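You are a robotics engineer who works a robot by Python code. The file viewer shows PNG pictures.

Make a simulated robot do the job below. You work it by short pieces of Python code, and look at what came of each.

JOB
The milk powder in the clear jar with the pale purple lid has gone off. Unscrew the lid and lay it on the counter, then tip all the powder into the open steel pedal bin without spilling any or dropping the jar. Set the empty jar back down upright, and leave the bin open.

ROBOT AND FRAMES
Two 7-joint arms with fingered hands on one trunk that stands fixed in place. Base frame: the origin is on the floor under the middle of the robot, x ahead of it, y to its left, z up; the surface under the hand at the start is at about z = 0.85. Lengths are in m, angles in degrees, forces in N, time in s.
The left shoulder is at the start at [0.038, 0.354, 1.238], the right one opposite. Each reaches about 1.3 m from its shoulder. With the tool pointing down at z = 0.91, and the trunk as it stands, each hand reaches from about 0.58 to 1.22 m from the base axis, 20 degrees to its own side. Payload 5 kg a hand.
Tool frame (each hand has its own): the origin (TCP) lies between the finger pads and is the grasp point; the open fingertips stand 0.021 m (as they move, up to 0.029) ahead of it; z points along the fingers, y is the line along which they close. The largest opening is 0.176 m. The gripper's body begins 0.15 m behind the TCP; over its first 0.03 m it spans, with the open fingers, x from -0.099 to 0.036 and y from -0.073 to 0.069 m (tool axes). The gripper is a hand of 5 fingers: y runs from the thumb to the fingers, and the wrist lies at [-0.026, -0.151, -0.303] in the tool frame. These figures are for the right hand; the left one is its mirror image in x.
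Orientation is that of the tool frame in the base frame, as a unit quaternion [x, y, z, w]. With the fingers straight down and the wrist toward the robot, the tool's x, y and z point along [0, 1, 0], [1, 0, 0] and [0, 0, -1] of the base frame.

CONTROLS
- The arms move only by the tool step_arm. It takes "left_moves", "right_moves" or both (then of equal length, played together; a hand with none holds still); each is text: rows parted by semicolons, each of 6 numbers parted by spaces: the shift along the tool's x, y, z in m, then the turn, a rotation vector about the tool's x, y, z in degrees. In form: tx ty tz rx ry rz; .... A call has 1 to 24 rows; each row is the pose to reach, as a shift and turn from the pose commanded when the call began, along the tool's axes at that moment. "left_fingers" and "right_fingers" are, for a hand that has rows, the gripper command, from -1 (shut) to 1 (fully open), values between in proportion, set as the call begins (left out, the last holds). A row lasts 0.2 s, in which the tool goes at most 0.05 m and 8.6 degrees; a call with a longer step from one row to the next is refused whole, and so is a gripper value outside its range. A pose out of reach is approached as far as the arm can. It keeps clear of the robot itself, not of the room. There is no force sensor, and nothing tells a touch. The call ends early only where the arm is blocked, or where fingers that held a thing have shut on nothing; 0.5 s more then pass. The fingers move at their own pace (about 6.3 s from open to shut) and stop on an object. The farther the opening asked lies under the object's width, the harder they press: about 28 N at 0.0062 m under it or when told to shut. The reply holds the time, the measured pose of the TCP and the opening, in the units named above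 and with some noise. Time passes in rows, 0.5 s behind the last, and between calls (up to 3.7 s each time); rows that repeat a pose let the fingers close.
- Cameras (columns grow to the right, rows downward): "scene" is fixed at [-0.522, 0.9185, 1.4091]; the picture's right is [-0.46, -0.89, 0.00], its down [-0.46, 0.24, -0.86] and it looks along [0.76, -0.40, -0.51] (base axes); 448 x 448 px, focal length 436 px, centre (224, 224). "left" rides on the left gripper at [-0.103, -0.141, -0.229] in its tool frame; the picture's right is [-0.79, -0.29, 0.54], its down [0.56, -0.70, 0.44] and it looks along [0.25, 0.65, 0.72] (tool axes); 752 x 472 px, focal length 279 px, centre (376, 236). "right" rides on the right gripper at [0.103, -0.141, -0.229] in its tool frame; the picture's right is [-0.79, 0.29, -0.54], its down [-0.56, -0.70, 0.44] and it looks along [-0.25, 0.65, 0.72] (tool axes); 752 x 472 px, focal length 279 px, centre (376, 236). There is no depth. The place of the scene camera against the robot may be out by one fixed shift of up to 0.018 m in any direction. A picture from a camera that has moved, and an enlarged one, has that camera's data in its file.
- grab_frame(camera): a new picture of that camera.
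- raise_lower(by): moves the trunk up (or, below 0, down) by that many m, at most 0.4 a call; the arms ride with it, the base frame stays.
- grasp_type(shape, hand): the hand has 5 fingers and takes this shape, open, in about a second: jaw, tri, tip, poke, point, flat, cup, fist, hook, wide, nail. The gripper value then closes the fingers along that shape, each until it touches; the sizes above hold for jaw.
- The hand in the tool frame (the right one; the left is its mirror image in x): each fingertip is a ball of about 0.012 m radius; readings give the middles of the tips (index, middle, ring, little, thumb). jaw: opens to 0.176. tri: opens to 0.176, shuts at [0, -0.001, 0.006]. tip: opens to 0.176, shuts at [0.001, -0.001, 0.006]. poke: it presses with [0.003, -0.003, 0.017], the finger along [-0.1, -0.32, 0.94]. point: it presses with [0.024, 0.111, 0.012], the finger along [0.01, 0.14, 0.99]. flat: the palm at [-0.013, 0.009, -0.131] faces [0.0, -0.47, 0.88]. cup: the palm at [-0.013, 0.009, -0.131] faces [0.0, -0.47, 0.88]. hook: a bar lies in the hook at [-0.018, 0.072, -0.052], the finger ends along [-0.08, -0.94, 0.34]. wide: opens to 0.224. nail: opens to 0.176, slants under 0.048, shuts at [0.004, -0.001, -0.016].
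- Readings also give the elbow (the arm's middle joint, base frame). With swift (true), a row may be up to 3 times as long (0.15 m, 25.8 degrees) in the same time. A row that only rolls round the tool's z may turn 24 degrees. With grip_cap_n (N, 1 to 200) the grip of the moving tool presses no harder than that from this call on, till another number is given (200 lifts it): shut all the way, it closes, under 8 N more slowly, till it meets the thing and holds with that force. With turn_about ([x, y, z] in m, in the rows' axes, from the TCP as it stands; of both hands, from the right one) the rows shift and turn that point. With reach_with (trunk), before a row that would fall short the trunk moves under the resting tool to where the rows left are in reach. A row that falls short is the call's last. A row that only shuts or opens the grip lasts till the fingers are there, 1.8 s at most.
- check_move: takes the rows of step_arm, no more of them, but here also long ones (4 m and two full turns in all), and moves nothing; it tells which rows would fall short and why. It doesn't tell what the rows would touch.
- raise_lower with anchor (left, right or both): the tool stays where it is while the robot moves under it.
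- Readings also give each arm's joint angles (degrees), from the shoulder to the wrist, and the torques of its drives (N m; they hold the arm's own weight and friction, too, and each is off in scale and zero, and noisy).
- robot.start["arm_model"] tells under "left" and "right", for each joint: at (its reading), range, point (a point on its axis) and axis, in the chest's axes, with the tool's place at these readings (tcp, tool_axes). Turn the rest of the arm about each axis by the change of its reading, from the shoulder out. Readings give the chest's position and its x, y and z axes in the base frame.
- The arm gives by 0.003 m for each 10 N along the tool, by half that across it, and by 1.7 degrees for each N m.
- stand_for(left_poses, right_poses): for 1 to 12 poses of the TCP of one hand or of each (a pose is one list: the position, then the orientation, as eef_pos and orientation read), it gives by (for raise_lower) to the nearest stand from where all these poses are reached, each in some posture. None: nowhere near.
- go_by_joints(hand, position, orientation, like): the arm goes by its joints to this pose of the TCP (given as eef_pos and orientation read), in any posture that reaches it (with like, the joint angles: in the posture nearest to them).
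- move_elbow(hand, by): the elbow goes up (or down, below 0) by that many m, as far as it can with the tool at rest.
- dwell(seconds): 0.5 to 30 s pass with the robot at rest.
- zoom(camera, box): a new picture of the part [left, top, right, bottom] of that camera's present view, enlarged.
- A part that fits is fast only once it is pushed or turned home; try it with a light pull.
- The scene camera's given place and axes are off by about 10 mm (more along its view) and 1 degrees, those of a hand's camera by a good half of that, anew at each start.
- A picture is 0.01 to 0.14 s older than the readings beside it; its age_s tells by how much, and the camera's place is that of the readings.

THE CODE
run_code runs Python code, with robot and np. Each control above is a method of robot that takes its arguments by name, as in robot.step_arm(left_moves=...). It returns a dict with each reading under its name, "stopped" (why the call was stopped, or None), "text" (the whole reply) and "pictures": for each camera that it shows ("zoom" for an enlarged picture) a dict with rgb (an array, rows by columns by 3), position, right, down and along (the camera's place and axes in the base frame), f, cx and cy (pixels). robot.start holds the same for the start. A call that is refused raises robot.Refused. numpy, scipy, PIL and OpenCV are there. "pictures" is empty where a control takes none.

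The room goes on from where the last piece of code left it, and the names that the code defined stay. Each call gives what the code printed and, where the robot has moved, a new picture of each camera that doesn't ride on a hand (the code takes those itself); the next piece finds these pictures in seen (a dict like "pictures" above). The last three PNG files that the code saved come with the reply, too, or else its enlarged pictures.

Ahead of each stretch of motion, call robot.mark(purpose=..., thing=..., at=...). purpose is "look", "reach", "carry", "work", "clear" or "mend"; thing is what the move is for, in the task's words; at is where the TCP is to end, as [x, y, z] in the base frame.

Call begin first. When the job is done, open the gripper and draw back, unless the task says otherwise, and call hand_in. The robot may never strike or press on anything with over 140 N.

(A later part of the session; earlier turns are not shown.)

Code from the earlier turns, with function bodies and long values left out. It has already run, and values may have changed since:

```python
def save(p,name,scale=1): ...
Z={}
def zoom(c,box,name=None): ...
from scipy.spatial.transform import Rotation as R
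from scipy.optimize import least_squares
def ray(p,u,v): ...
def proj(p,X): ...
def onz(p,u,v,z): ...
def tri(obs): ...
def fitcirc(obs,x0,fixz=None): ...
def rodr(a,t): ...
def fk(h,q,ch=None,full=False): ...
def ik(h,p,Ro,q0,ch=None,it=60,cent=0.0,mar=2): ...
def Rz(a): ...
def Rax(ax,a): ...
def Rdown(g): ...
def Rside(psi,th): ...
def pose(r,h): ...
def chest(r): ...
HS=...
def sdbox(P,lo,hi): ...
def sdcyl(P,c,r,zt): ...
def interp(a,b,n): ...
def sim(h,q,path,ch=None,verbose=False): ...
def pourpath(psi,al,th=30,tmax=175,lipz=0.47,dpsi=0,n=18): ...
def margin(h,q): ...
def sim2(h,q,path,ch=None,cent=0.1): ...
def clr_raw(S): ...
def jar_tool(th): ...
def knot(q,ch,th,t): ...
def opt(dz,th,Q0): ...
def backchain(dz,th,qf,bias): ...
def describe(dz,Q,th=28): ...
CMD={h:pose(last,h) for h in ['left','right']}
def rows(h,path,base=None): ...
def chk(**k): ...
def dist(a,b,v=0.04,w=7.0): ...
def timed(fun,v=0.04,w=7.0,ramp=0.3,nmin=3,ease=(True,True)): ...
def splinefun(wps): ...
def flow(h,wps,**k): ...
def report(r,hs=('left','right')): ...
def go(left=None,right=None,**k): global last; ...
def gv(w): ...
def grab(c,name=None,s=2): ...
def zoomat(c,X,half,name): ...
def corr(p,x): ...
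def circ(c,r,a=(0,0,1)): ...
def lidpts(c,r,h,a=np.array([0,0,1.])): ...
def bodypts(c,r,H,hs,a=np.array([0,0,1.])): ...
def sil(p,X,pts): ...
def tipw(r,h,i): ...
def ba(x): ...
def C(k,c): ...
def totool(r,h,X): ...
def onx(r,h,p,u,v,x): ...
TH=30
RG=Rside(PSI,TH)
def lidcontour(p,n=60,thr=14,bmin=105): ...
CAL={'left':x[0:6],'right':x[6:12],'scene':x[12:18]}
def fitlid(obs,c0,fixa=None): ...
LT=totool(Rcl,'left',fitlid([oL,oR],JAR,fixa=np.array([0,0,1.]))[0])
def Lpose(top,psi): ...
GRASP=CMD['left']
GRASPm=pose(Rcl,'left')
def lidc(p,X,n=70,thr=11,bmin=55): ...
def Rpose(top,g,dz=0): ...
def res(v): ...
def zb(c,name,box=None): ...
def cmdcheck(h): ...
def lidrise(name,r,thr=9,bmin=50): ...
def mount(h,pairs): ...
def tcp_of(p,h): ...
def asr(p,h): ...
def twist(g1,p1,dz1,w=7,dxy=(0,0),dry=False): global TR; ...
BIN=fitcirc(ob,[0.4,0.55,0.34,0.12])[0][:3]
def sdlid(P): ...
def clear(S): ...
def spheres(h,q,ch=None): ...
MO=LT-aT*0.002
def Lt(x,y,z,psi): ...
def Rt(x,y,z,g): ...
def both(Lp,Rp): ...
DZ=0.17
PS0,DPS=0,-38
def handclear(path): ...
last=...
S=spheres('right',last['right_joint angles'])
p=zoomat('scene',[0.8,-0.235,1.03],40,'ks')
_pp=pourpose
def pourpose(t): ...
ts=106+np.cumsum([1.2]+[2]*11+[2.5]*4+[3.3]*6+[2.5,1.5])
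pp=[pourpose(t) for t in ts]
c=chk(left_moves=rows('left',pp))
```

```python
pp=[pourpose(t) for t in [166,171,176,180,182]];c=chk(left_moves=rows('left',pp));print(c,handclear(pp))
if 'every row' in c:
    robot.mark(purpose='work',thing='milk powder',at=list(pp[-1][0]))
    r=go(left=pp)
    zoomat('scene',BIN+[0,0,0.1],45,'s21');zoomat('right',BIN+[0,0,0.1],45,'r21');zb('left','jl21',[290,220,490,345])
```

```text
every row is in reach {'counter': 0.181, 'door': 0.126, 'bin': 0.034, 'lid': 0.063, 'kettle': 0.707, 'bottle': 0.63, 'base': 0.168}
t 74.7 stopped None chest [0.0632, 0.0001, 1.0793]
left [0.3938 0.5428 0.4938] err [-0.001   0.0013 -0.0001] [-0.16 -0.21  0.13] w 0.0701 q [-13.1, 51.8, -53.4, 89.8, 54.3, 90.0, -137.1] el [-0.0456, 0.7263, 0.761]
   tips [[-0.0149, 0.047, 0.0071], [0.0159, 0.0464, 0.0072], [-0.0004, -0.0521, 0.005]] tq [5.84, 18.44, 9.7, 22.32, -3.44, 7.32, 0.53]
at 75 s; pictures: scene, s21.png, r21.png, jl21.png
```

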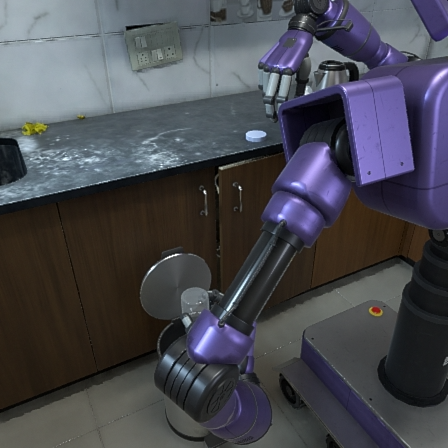

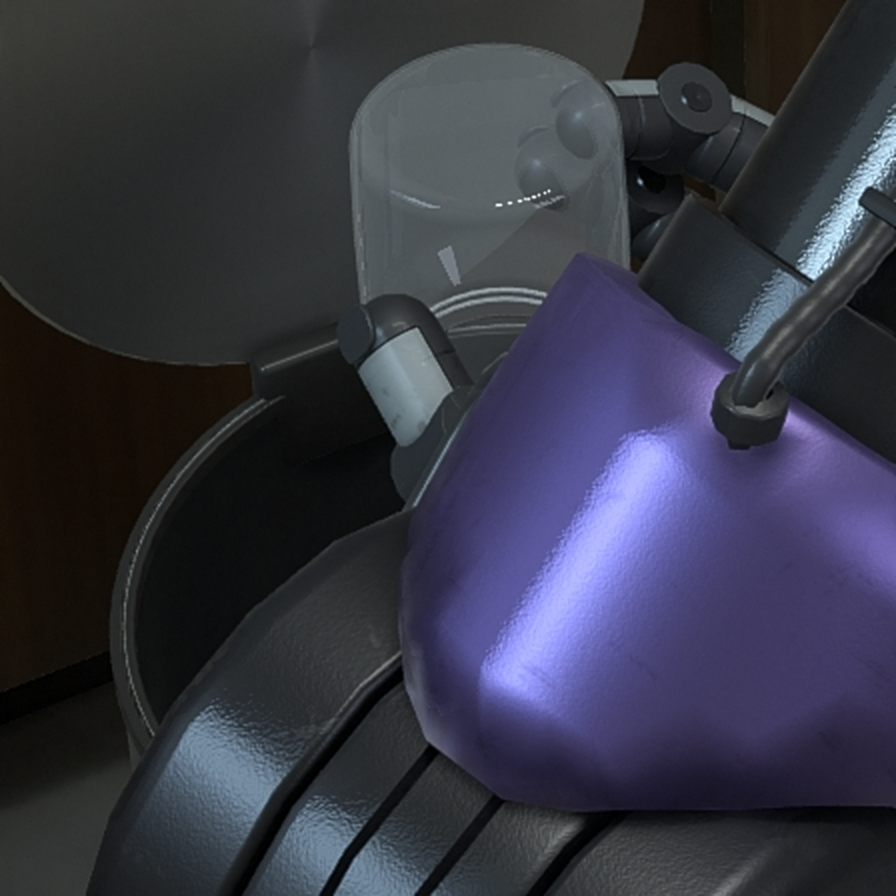

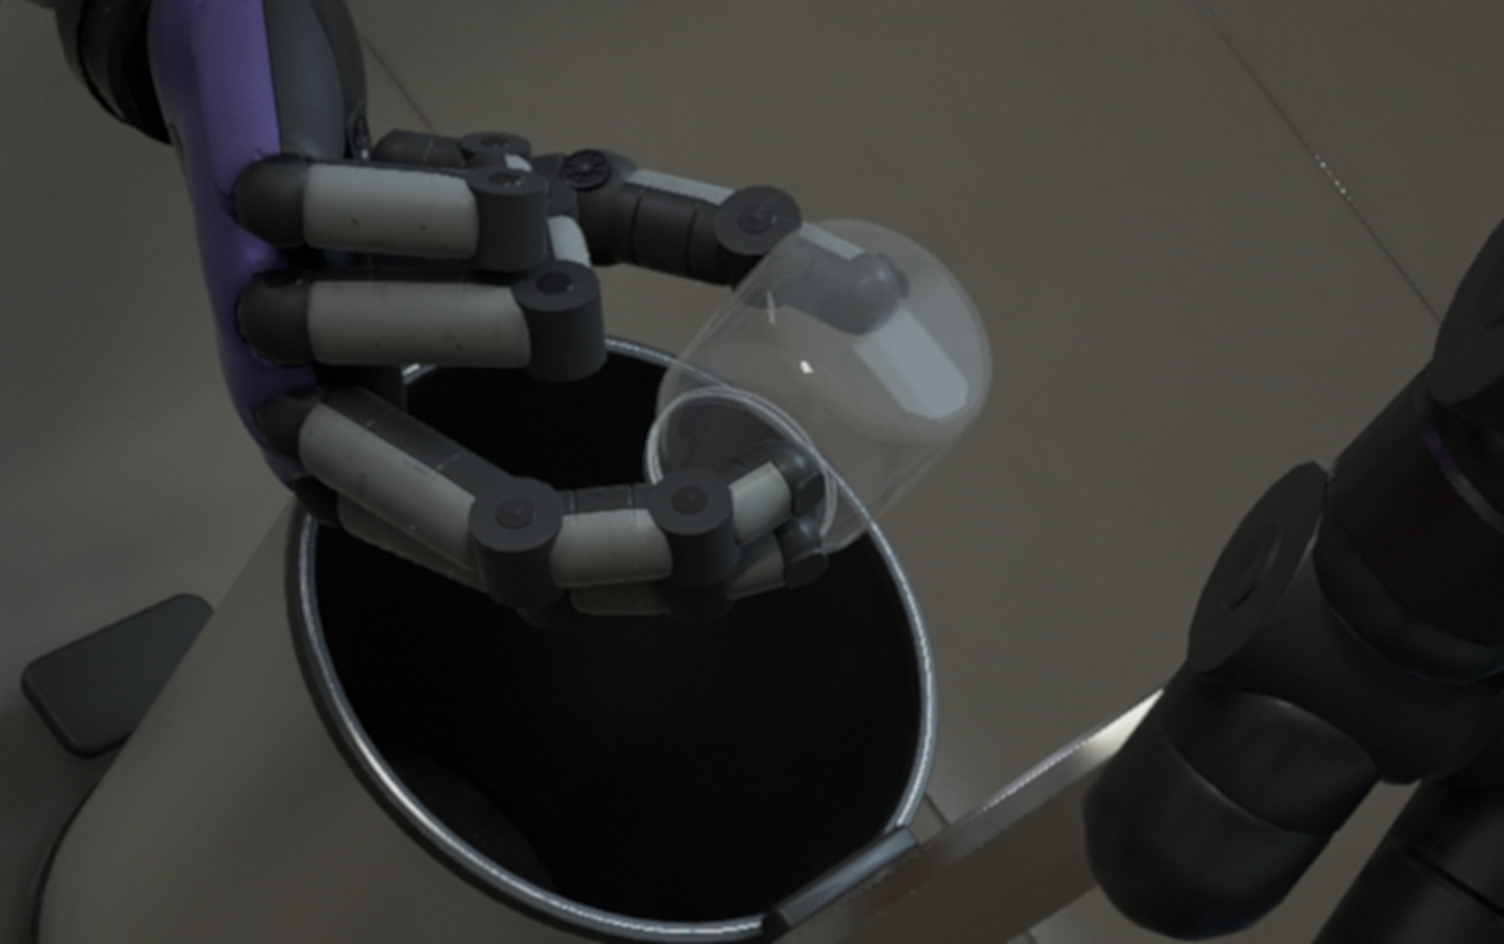

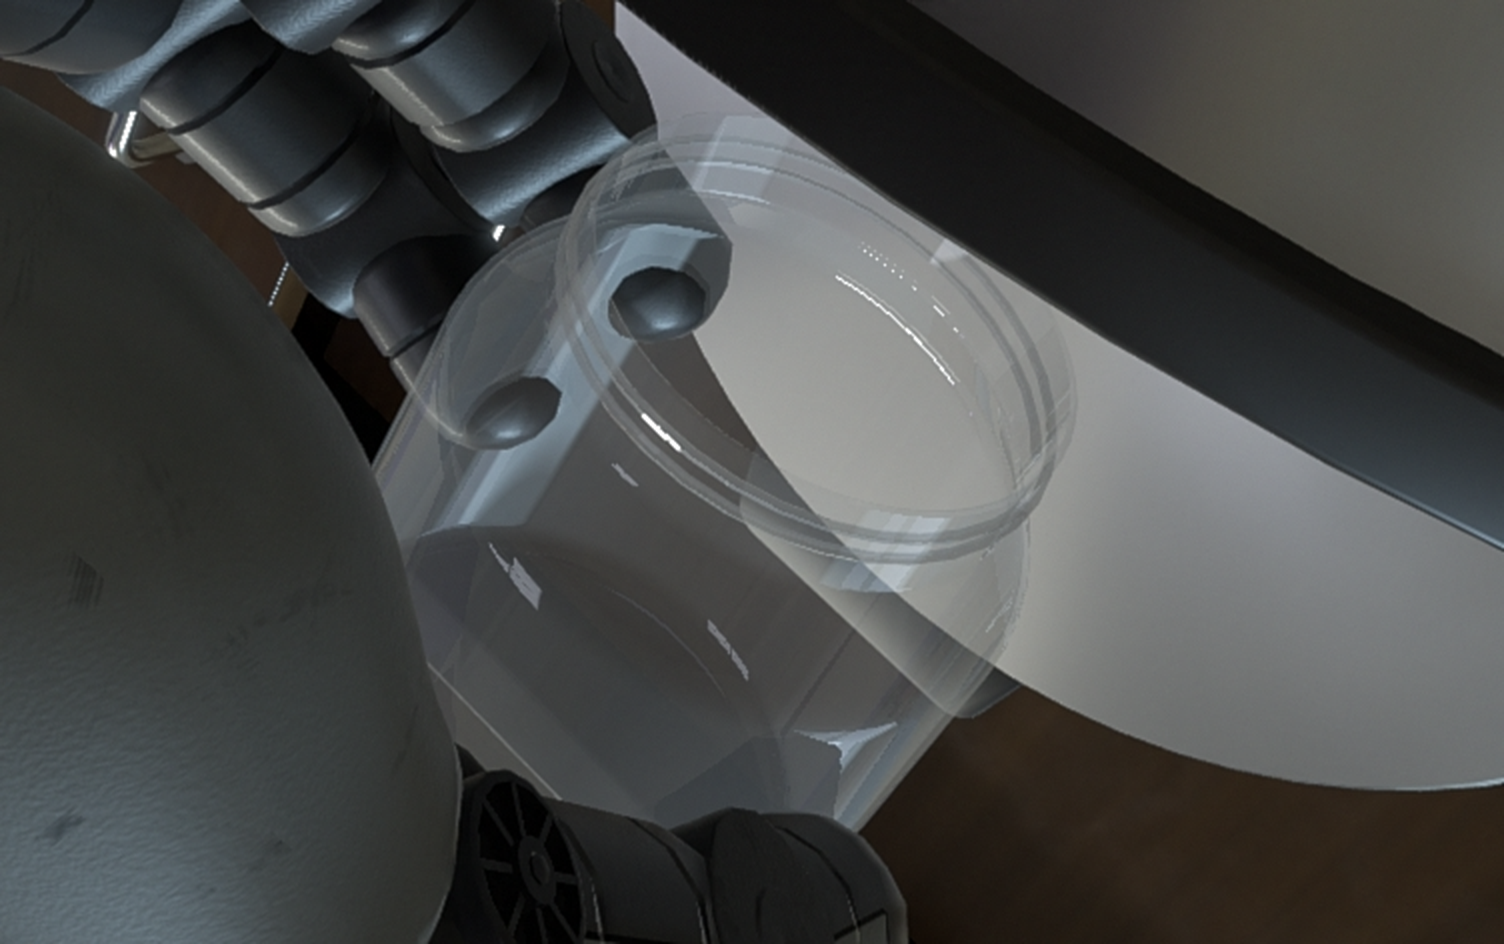

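```python
robot.mark(purpose='carry',thing='empty jar',at=list(GRASPm[0]))
r=robot.raise_lower(by=DZ);last=r
for h in CMD: CMD[h]=(CMD[h][0]+[0,0,DZ],CMD[h][1])
report(r);print(cmdcheck('left'),cmdcheck('right'));CH=chest(last)
def tilt(x,y,z,psi,t,al=35):
    b=np.radians(psi-90+al);d=np.array([np.cos(b),np.sin(b),0]);return (np.array([x,y,z]),Rax(np.cross([0,0,1],d),t)@Rside(psi,TH))
TOP0=GRASPm[0]+GRASPm[1]@LT;print(TOP0)
OPT={}
for nm,via in dict(
  l=[tilt(0.42,0.56,0.73,-40,120),tilt(0.46,0.55,0.83,-45,60),tilt(0.52,0.52,0.94,-52,15),tilt(0.64,0.44,0.965,-57,0)],
  l2=[tilt(0.42,0.60,0.73,-45,120),tilt(0.46,0.62,0.83,-55,60),tilt(0.52,0.58,0.94,-65,15),tilt(0.64,0.47,0.965,-65,0)],
  m=[tilt(0.43,0.50,0.72,-35,120),tilt(0.47,0.44,0.81,-45,60),tilt(0.53,0.40,0.94,-65,15),tilt(0.64,0.37,0.965,-65,0)],
  late=[tilt(0.43,0.56,0.77,-45,140),tilt(0.48,0.55,0.90,-52,95),tilt(0.56,0.50,0.99,-58,50),tilt(0.68,0.42,0.98,-60,12)]).items():
  for pf in [-60,-80]:
    f=splinefun([CMD['left']]+via+[Lpose(TOP0+[-0.012,0.006,0.04],pf),Lpose(TOP0+[0,0,0.012],pf)]);Lp=timed(f,v=0.04,w=7.8,ramp=0.12);OPT[nm,pf]=Lp
    sub=Lp[::-1][::2][::-1];o=sim2('left',last['left_joint angles'],Lp)
    print(nm,pf,len(Lp),list(handclear(Lp).values())[:4],chk(left_moves=rows('left',sub))[:170]);print('     ',o[0][-1].round(0),o[1],o[2],np.abs(np.diff(o[0],axis=0)).max().round())
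```

```text
t 77.3 stopped None chest [0.0353, 0.0001, 1.249]
left [0.3959 0.5432 0.6629] err [ 0.0011  0.0017 -0.001 ] [-0.33 -0.31  0.52] w 0.0701 q [-35.5, 30.7, -13.9, 89.1, 26.1, 70.8, -116.4] el [-0.211, 0.6027, 0.8902]
   tips [[-0.0149, 0.047, 0.0071], [0.0159, 0.0464, 0.0072], [-0.0004, -0.0521, 0.005]] tq [-2.41, 10.28, 11.51, 31.19, -0.72, 8.1, 0.61]
right [0.6181 0.0892 1.128 ] err [-0.0019 -0.0008 -0.002 ] [-0.09 -0.14 -0.29] w 0.0888 q [79.7, 3.7, -45.8, 87.1, 93.6, -101.5, -34.0] el [0.5264, -0.3591, 1.1499]
   tips [[0.0155, 0.0571, 0.0069], [-0.0158, 0.0578, 0.0067], [-0.0003, -0.0583, 0.0048]] tq [72.68, -7.35, 28.71, 9.32, 2.96, 4.32, 0.34]
[0.0003 0.0007 0.0004] [-0.0013 -0.     -0.0001]
[0.779  0.3507 0.9587]
l -60 33 [0.012, 0.065, 0.112, 0.077] left hand would fall short: row 10, 11, 12, 13, 14, 15, 16 (row 10: joint 4 at its end (1 is at the shoulder); short by 0.03 m and 12.0 degrees; another posture of the ar
      [-60.  34.  20. 142. 116.  26. -62.] 0.0213 2 9.0
l -80 33 [0.012, 0.067, 0.112, 0.077] left hand would fall short: row 10, 11, 12, 13, 14, 15, 16 (row 10: joint 4 at its end (1 is at the shoulder); short by 0.03 m and 12.0 degrees; another posture of the ar
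      [-60.  34.  20. 142. 117.  26. -62.] 0.0212 2 9.0
l2 -60 35 [0.012, 0.065, 0.113, 0.077] left hand would fall short: row 14 (row 14: joint 4 at its end (1 is at the shoulder); short by 0.069 m and 311.0 degrees; another posture of the arm reaches the last pos
      [  8.  39.  -2. 123.  38. -50.  77.] 0.0002 2 55.0
l2 -80 35 [0.012, 0.067, 0.113, 0.077] left hand would fall short: row 14 (row 14: joint 4 at its end (1 is at the shoulder); short by 0.069 m and 312.0 degrees; another posture of the arm reaches the last pos
      [ 15.  48.  -8. 109.  77. -45.  45.] 0.0002 2 54.0
m -60 33 [0.012, 0.041, 0.11, 0.076] left hand would fall short: row 10, 11, 12, 13, 14, 15 (row 10: joint 4 at its end (1 is at the shoulder); short by 0.03 m and 12.0 degrees; another posture of the arm re
      [-48.  32.  -5. 142. 104.  40. -73.] 0.0238 2 9.0
m -80 33 [0.012, 0.041, 0.11, 0.076] left hand would fall short: row 10, 11, 12, 13, 14, 15, 16 (row 10: joint 4 at its end (1 is at the shoulder); short by 0.03 m and 12.0 degrees; another posture of the ar
      [-48.  33.  -5. 142. 105.  40. -73.] 0.0244 2 9.0
late -60 29 [0.012, 0.065, 0.114, 0.078] left hand would fall short: row 8, 9, 10, 11, 12, 13, 14 (row 8: joint 4 at its end (1 is at the shoulder); short by 0.043 m and 14.0 degrees; another posture of the arm 
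      [-59.  39.  15. 142.  85.  35. -74.] 0.0109 2 8.0
late -80 29 [0.012, 0.067, 0.115, 0.078] left hand would fall short: row 8, 9, 10, 11, 12, 13, 14 (row 8: joint 4 at its end (1 is at the shoulder); short by 0.05 m and 16.0 degrees; another posture of the arm r
      [-59.  39.  16. 142.  86.  34. -72.] 0.0165 2 9.0
at 77 s; pictures: scene
```

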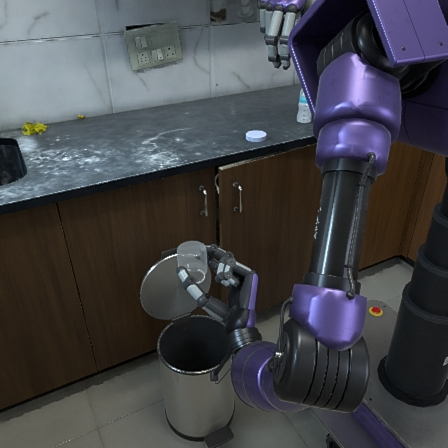

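```python
q0=np.array(last['left_joint angles'])
def jplan(pf,like):
    end=Lpose(TOP0+[-0.004,0.004,0.03],pf);q1,e,_=ik('left',*end,like)
    us=np.linspace(0,1,19)[1:-1]
    def Q(x,u): return q0+(q1-q0)*u+x[:7]*np.sin(np.pi*u)+x[7:14]*np.sin(2*np.pi*u)+x[14:]*np.sin(3*np.pi*u)
    def f(x):
        o=[];prev=fk('left',q0)[0]
        for u in us:
            q=Q(x,u);S=spheres('left',q);P=S[:,:3];rr=S[:,3];p=fk('left',q)[0]
            c=[(sdbox(P,[0.635,-2,0],[1.3,3,0.851])-rr).min()-(0.055 if u<0.9 else 0.04),(sdbox(P,[0.58,0.15,0.1],[0.7,0.45,0.81])-rr).min()-0.05,(sdlid(P)-rr).min()-0.07,(sdcyl(P,BIN,0.125,0.345)-rr).min()-0.07]
            o+=list(np.minimum(c,0)*1500)+list(np.maximum(0,11-margin('left',q))*2)+list((p-prev)*150);prev=p
        return np.r_[o,x[:7]*0.12,x[7:14]*0.24,x[14:]*0.5]
    x=least_squares(f,np.zeros(21),max_nfev=25,x_scale=10).x
    a0=fk('left',q0);dp=CMD['left'][0]-a0[0];dr=R.from_matrix(CMD['left'][1]@a0[1].T).as_rotvec()
    def fun(u):
        p,Ro=fk('left',Q(x,u));return (p+dp*(1-u),R.from_rotvec(dr*(1-u)).as_matrix()@Ro)
    return fun,np.array([Q(x,u) for u in np.linspace(0,1,7)])
JP={}
for pf,like in [(-60,[9,38,0,122,40,-50,75]),(-60,[20,60,-25,122,20,-35,105]),(-75,[14,46,-6,112,68,-45,52]),(-45,[5,30,0,128,15,-60,90])]:
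    fun,Qs=jplan(pf,like);Lp=timed(fun,v=0.042,w=7.9,ramp=0.1);JP[len(JP)]=(pf,fun,Lp,Qs)
    print(pf,len(Lp),list(handclear(Lp).values())[:4],chk(left_moves=rows('left',Lp[::-1][::2][::-1])),'||',chk(left_moves=rows('left',Lp[:24]))[:150])
    print(np.c_[Qs.round(0),[fun(u)[0].round(2) for u in np.linspace(0,1,7)]])
```

```text
-60 28 [0.03, 0.049, 0.114, 0.071] every row is in reach || every row is in reach
[[ -36.     31.    -14.     89.     26.     71.   -116.      0.39    0.54    0.66]
 [ -40.     44.    -11.    102.     31.     67.    -88.      0.44    0.54    0.74]
 [ -50.     45.      5.    118.     29.     47.    -55.      0.48    0.52    0.81]
 [ -52.     39.     22.    131.     23.     24.    -25.      0.53    0.53    0.89]
 [ -37.     38.     22.    134.     23.      8.      0.      0.61    0.5     0.96]
 [ -13.     40.     10.    130.     30.    -14.     32.      0.71    0.42    0.98]
 [   8.     38.     -0.    124.     39.    -53.     76.      0.77    0.36    0.93]]
-60 33 [0.03, 0.037, 0.116, 0.075] every row is in reach || every row is in reach
[[ -36.     31.    -14.     89.     26.     71.   -116.      0.39    0.54    0.66]
 [ -47.     52.     -9.    112.     26.     56.    -73.      0.44    0.46    0.76]
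 [ -50.     64.     -4.    126.     37.     45.    -23.      0.46    0.36    0.82]
 [ -38.     66.     -2.    130.     46.     33.     19.      0.52    0.32    0.91]
 [ -16.     64.     -6.    129.     38.     13.     43.      0.62    0.3     0.97]
 [   4.     63.    -14.    127.     27.    -11.     69.      0.72    0.31    0.98]
 [  17.     64.    -24.    124.     28.    -37.    110.      0.77    0.36    0.93]]
-75 28 [0.03, 0.058, 0.112, 0.07] every row is in reach || every row is in reach
[[ -36.     31.    -14.     89.     26.     71.   -116.      0.39    0.54    0.66]
 [ -40.     40.    -13.    105.     38.     68.    -81.      0.44    0.53    0.75]
 [ -46.     40.     -2.    121.     44.     53.    -53.      0.49    0.51    0.83]
 [ -46.     39.     13.    132.     47.     30.    -30.      0.54    0.49    0.92]
 [ -33.     44.     18.    133.     52.      8.     -5.      0.63    0.46    0.98]
 [ -11.     50.     10.    126.     60.    -16.     24.      0.72    0.42    0.98]
 [  13.     47.     -4.    114.     67.    -46.     55.      0.78    0.36    0.93]]
-45 28 [0.03, 0.037, 0.116, 0.07] every row is in reach || every row is in reach
[[ -36.     31.    -14.     89.     26.     71.   -116.      0.39    0.54    0.66]
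 [ -45.     31.     -2.    111.     22.     51.    -85.      0.45    0.51    0.75]
 [ -47.     33.      8.    125.     17.     35.    -55.      0.5     0.48    0.84]
 [ -41.     35.     14.    131.     13.     24.    -22.      0.56    0.46    0.92]
 [ -29.     35.     14.    133.     10.     10.     14.      0.63    0.43    0.98]
 [ -12.     33.      7.    133.     10.    -19.     53.      0.71    0.4     0.98]
 [   7.     29.     -3.    131.     14.    -63.     90.      0.77    0.36    0.93]]
at 77 s; pictures: scene
```

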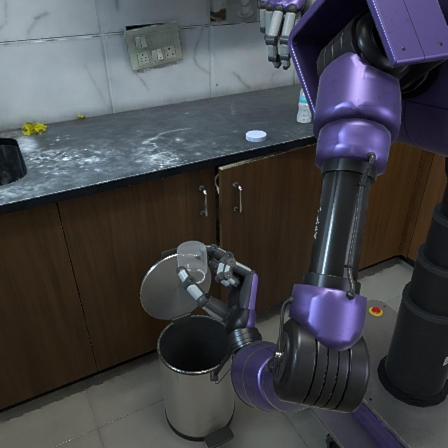

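```python
pf,fun,Lp,Qs=JP[0]
us=0.5
La=timed(lambda u:fun(u*us),v=0.04,w=7.6,ramp=0.15);Lb=timed(lambda u:fun(us+u*(1-us)),v=0.036,w=7.2,ramp=0.2)
c=chk(left_moves=rows('left',La+Lb[::-1][::2][::-1][:24-len(La)]));print(len(La),len(Lb),c,handclear(La),handclear(Lb[:-3]))
if 'every row' in c:
    robot.mark(purpose='carry',thing='empty jar',at=list(GRASPm[0]))
    r=go(left=La)
    print(chk(left_moves=rows('left',Lb+[GRASP])))
    grab('left','l22');zb('scene','s22',[90,248,290,448]);zoomat('right',BIN+[0,0,-0.1],80,'r22')
```

```text
12 20 every row is in reach {'counter': 0.058, 'door': 0.049, 'bin': 0.114, 'lid': 0.071, 'kettle': 0.672, 'bottle': 0.584, 'base': 0.315} {'counter': 0.034, 'door': 0.065, 'bin': 0.424, 'lid': 0.216, 'kettle': 0.502, 'bottle': 0.399, 'base': 0.566}
t 80.9 stopped None chest [0.035, 0.0, 1.2495]
left [0.5222 0.5353 0.8873] err [-0.003   0.0036  0.0014] [-0.22 -0.41  0.27] w 0.0701 q [-65.2, 60.2, 19.8, 130.6, 60.6, 41.2, -57.8] el [-0.1712, 0.7902, 1.1308]
   tips [[-0.0149, 0.047, 0.0071], [0.0159, 0.0464, 0.0072], [-0.0004, -0.0521, 0.005]] tq [10.79, 5.96, 22.65, 27.3, -1.36, 8.06, 0.7]
every row is in reach
at 81 s; pictures: scene, l22.png, s22.png, r22.png
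```

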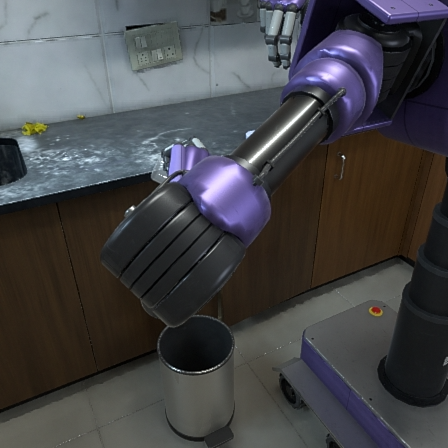

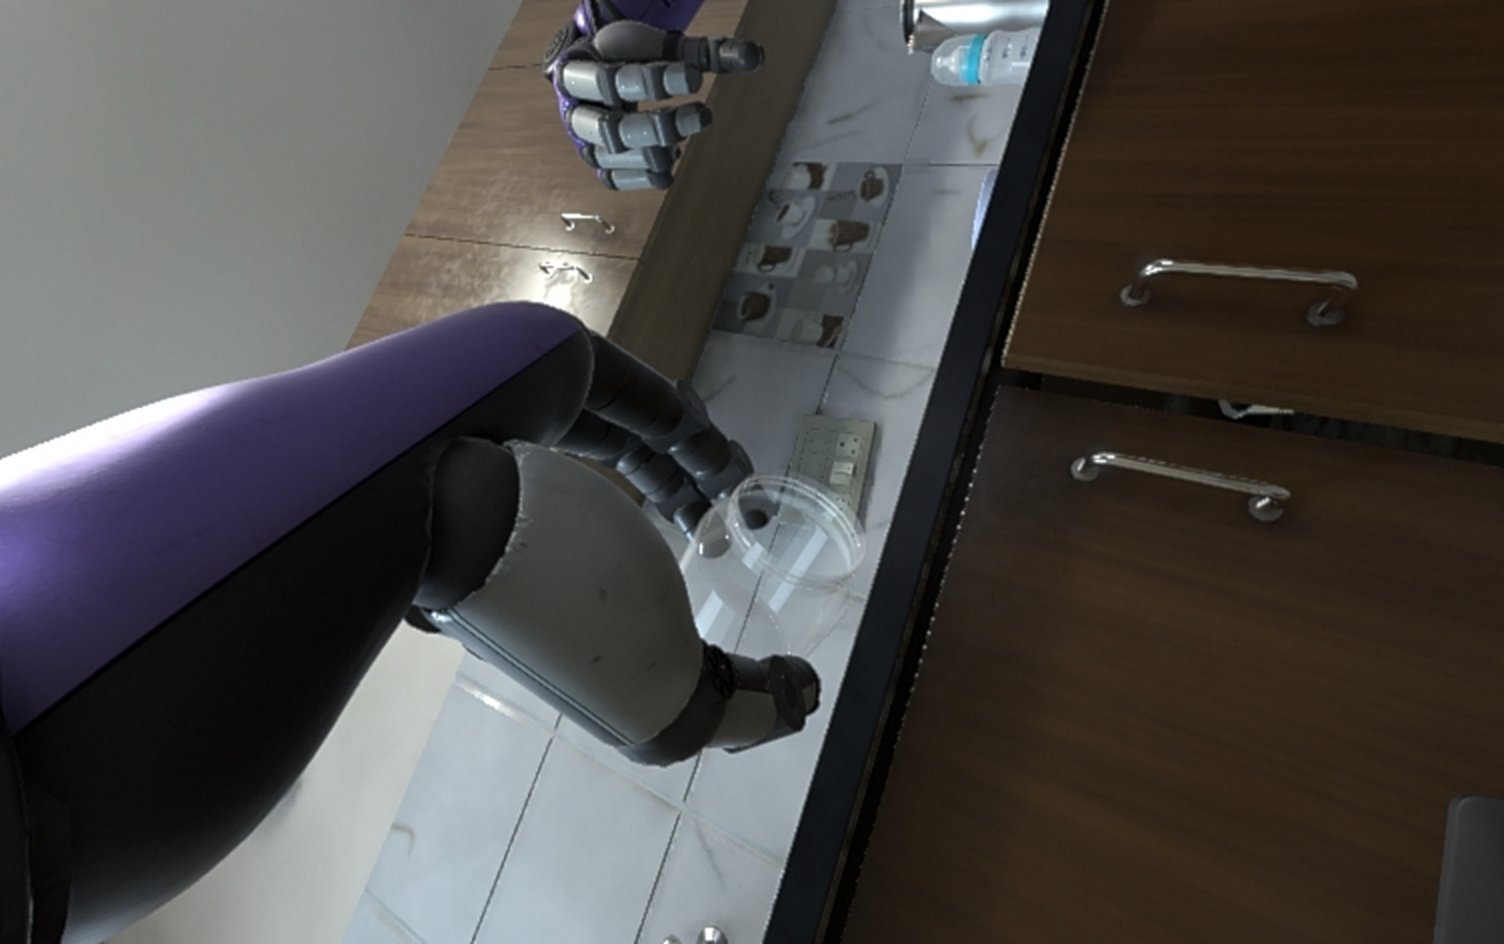

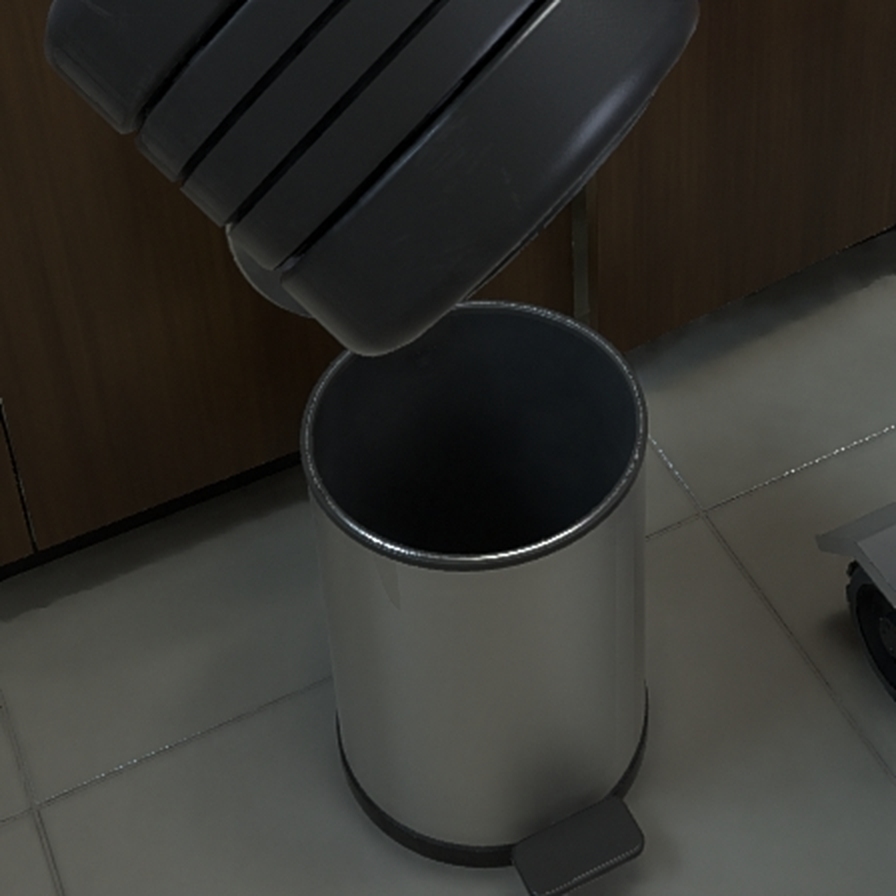

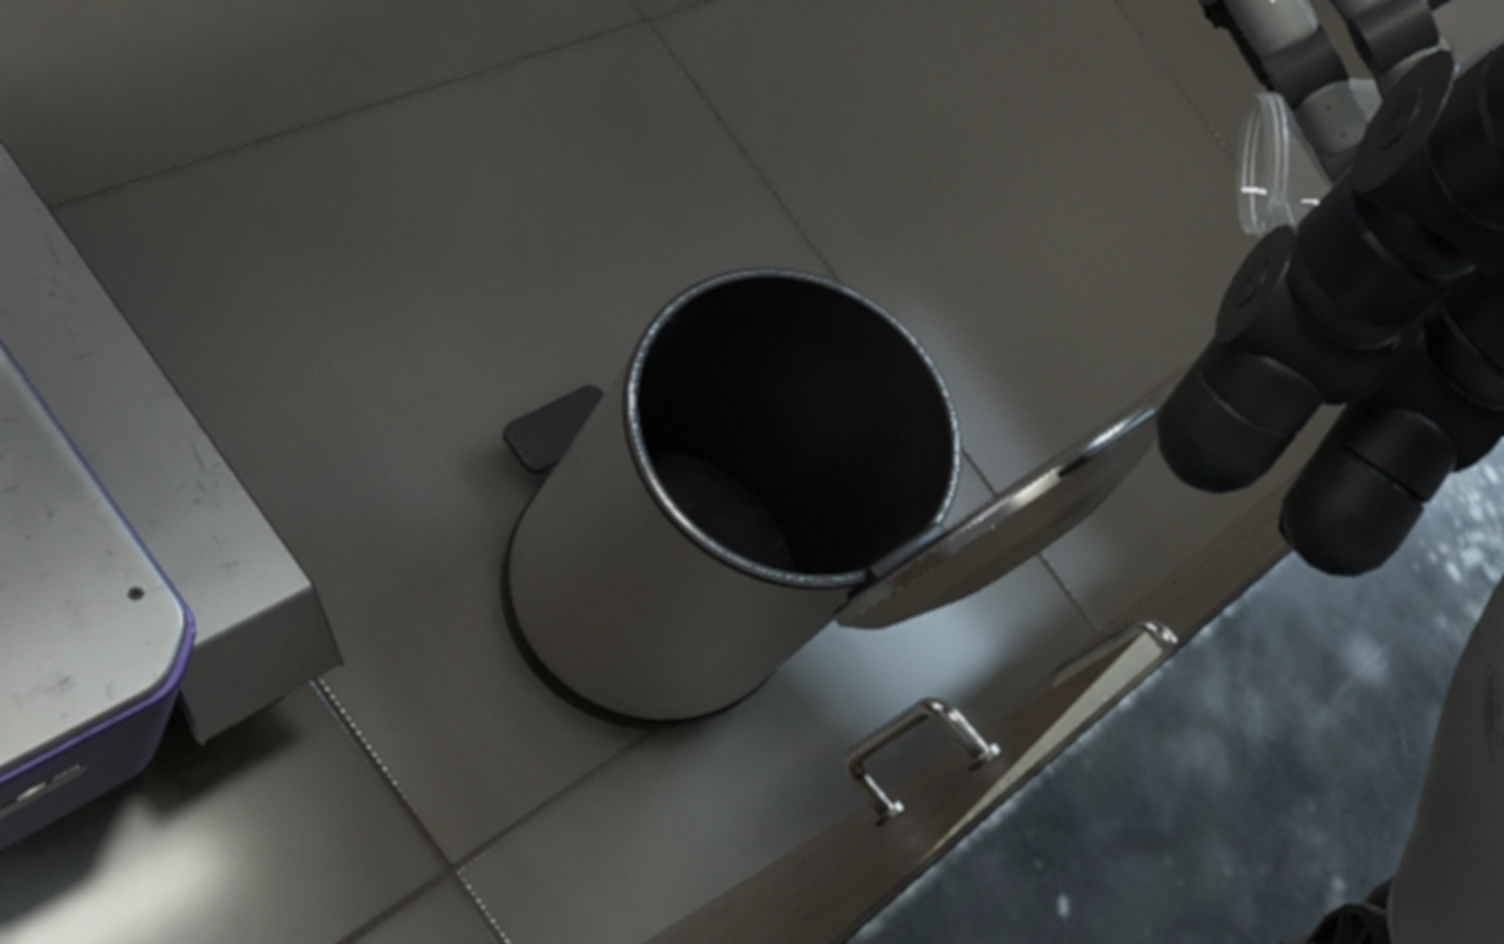

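```python
robot.mark(purpose='carry',thing='empty jar',at=list(GRASPm[0]))
r=go(left=Lb);Rp1=r
zb('left','jl23',[290,220,490,345]);zoomat('scene',TOP0-[0,0,0.03],40,'js23');grab('right','r23')
```

```text
t 87.4 stopped None chest [0.0352, -0.0004, 1.2494]
left [0.7738 0.3628 0.9339] err [-0.001   0.0056  0.0043] [-0.44 -0.5   0.52] w 0.0701 q [118.4, 70.8, -143.7, 124.1, 163.8, 31.4, 1.2] el [0.216, 0.8181, 1.2978]
   tips [[-0.0149, 0.047, 0.0071], [0.0159, 0.0464, 0.0072], [-0.0004, -0.0521, 0.005]] tq [56.39, -14.56, 35.07, 1.76, -4.59, 3.37, -0.13]
at 87 s; pictures: scene, jl23.png, js23.png, r23.png
```

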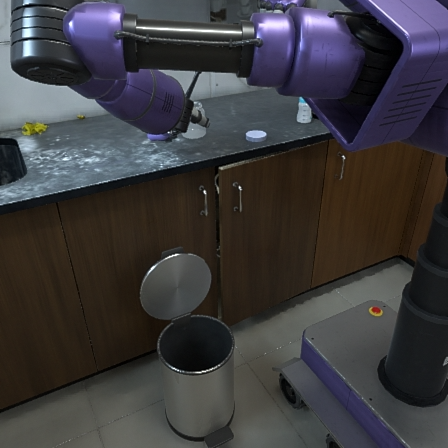

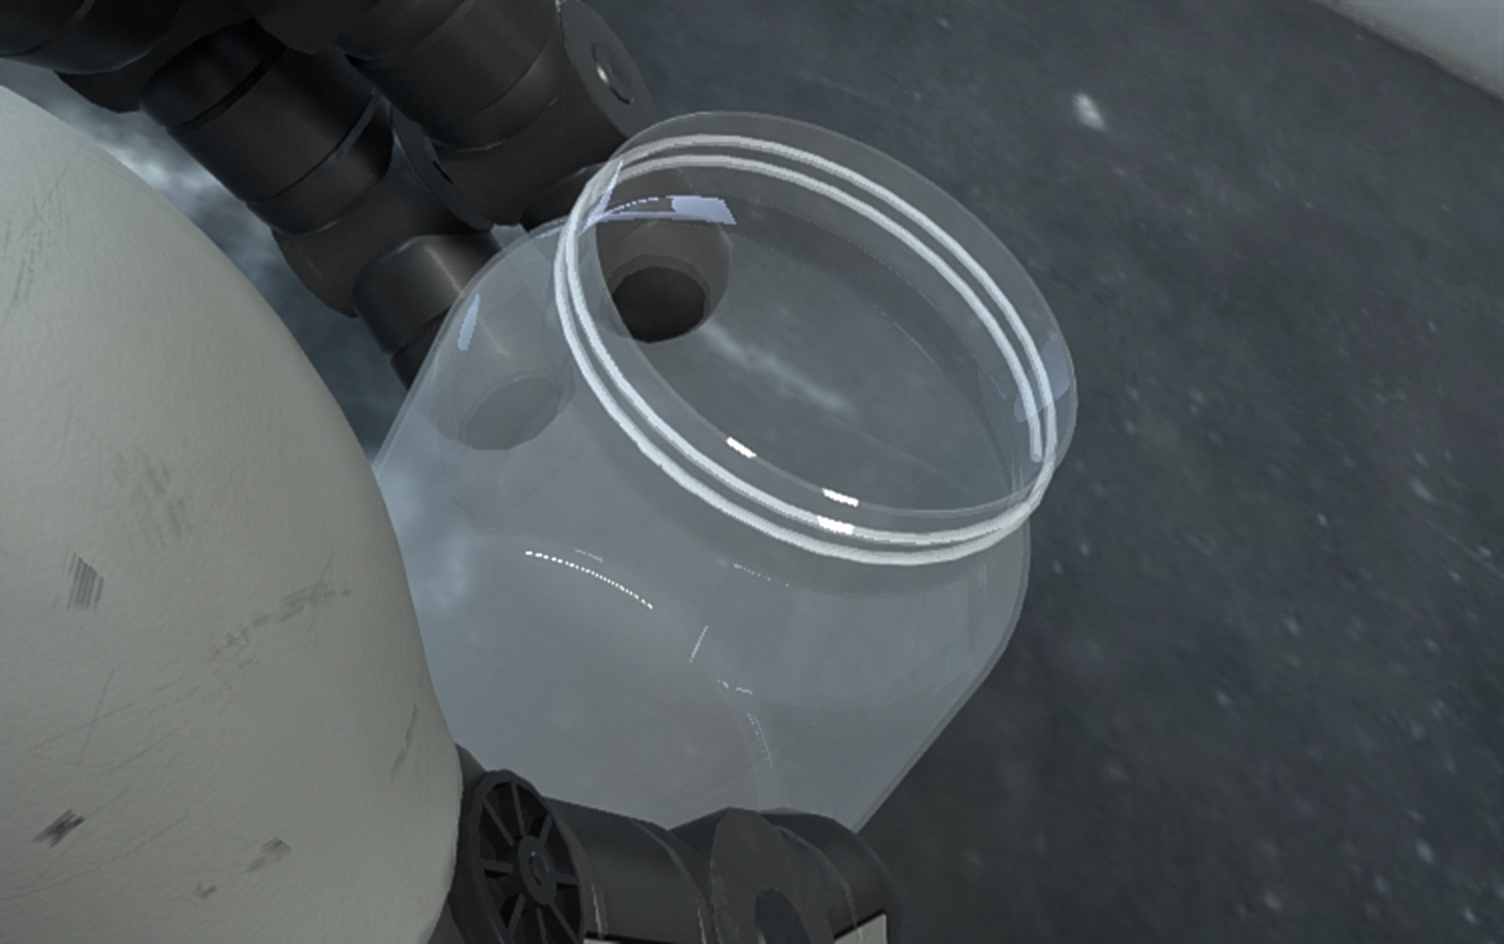

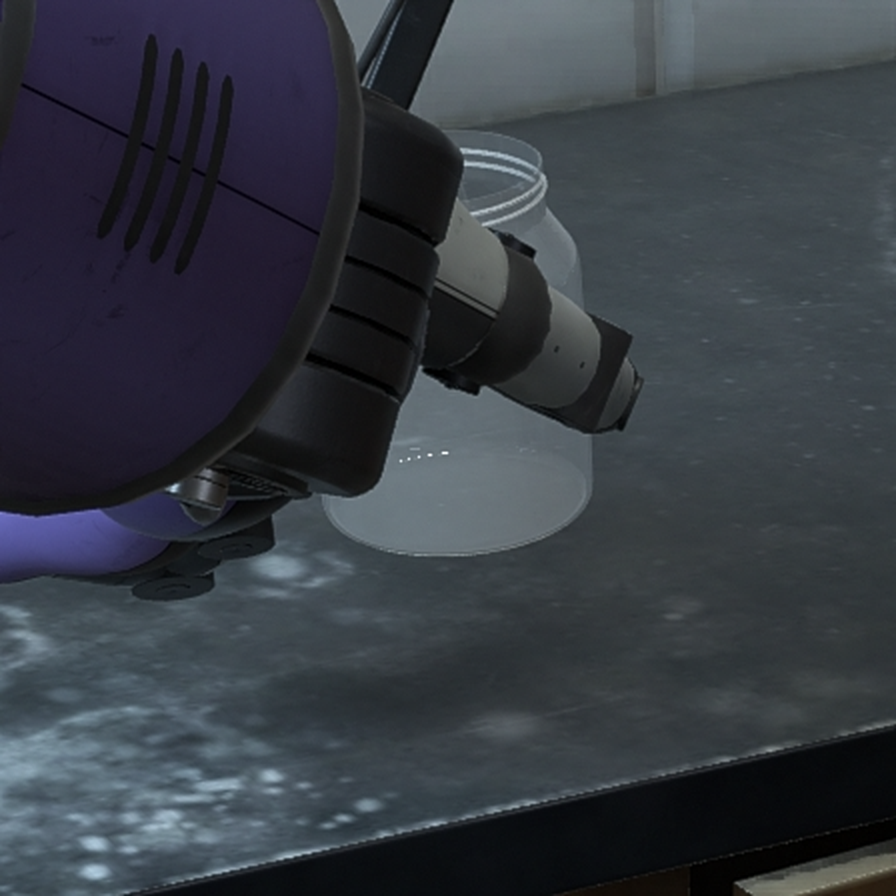

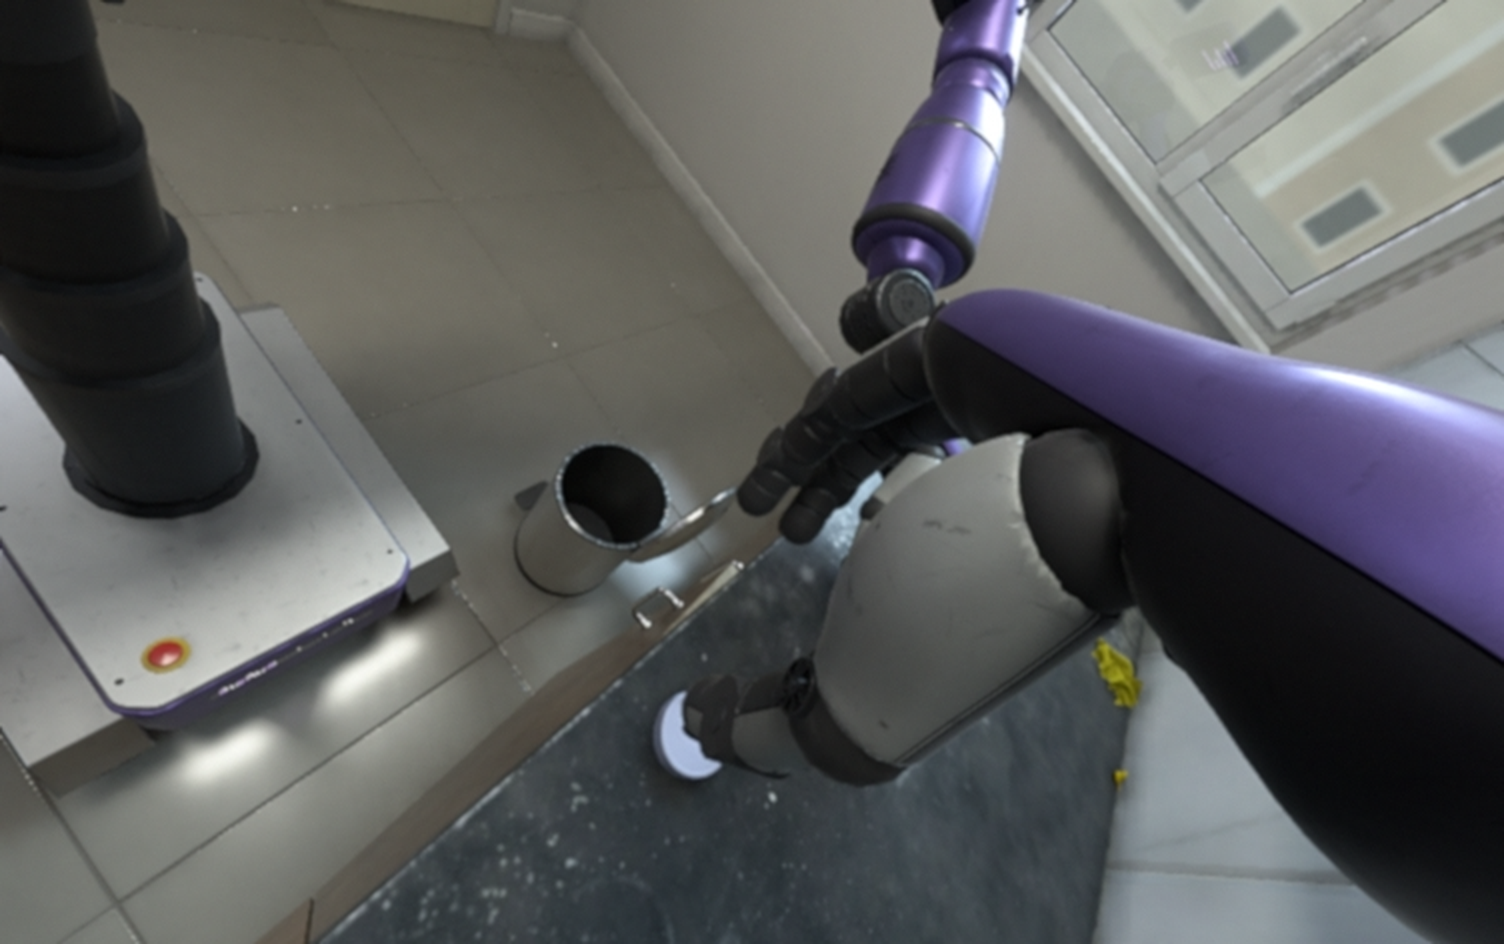

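```python
print(cmdcheck('left'));CH=chest(last)
pm=tcp_of(Z['jl23'],'left')[0];err=(pm+pose(last,'left')[0])/2-CMD['left'][0];print(pm,err)
tgt=(GRASPm[0]-err*[1,1,0.8],RG)
Lp=flow('left',[tgt],v=0.009)
back=[(tgt[0]-RG[:,2]*0.10+[0,0,0.005],RG),(tgt[0]-RG[:,2]*0.19+[0,0.02,0.05],Rside(-68,40))]
c=chk(left_moves=rows('left',Lp));print(len(Lp),c,chk(left_moves=rows('left',Lp+back)))
if 'every row' in c:
    robot.mark(purpose='carry',thing='empty jar',at=list(GRASPm[0]))
    r=go(left=Lp)
    zb('left','jl24',[290,220,490,345]);zb('scene','js24',[155,88,235,168]);print(tcp_of(Z['jl24'],'left')[0])
```

```text
[-0.001   0.0045  0.0034]
[0.774  0.3628 0.9338] [-0.0008  0.0056  0.0043]
5 every row is in reach left hand would fall short: row 6, 7 (row 6: joint 3, 5 at its end (1 is at the shoulder); short by 0.013 m and 1.0 degrees; another posture of the arm reaches the last pose; with reach_with the robot looks for a place from which the rows are in reach)
t 88.9 stopped None chest [0.0344, 0.0002, 1.2488]
left [0.7792 0.353  0.901 ] err [-0.0006  0.0055  0.0048] [-0.2  -0.52  0.37] w 0.0706 q [109.0, 69.3, -137.2, 122.1, 160.4, 33.1, 2.7] el [0.2348, 0.8095, 1.2755]
   tips [[-0.0149, 0.047, 0.0071], [0.0159, 0.0464, 0.0072], [-0.0004, -0.0521, 0.005]] tq [56.19, -10.02, 32.43, 3.59, -4.31, 3.57, -0.5]
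[0.7788 0.3523 0.9002]
at 89 s; pictures: scene, jl24.png, js24.png
```

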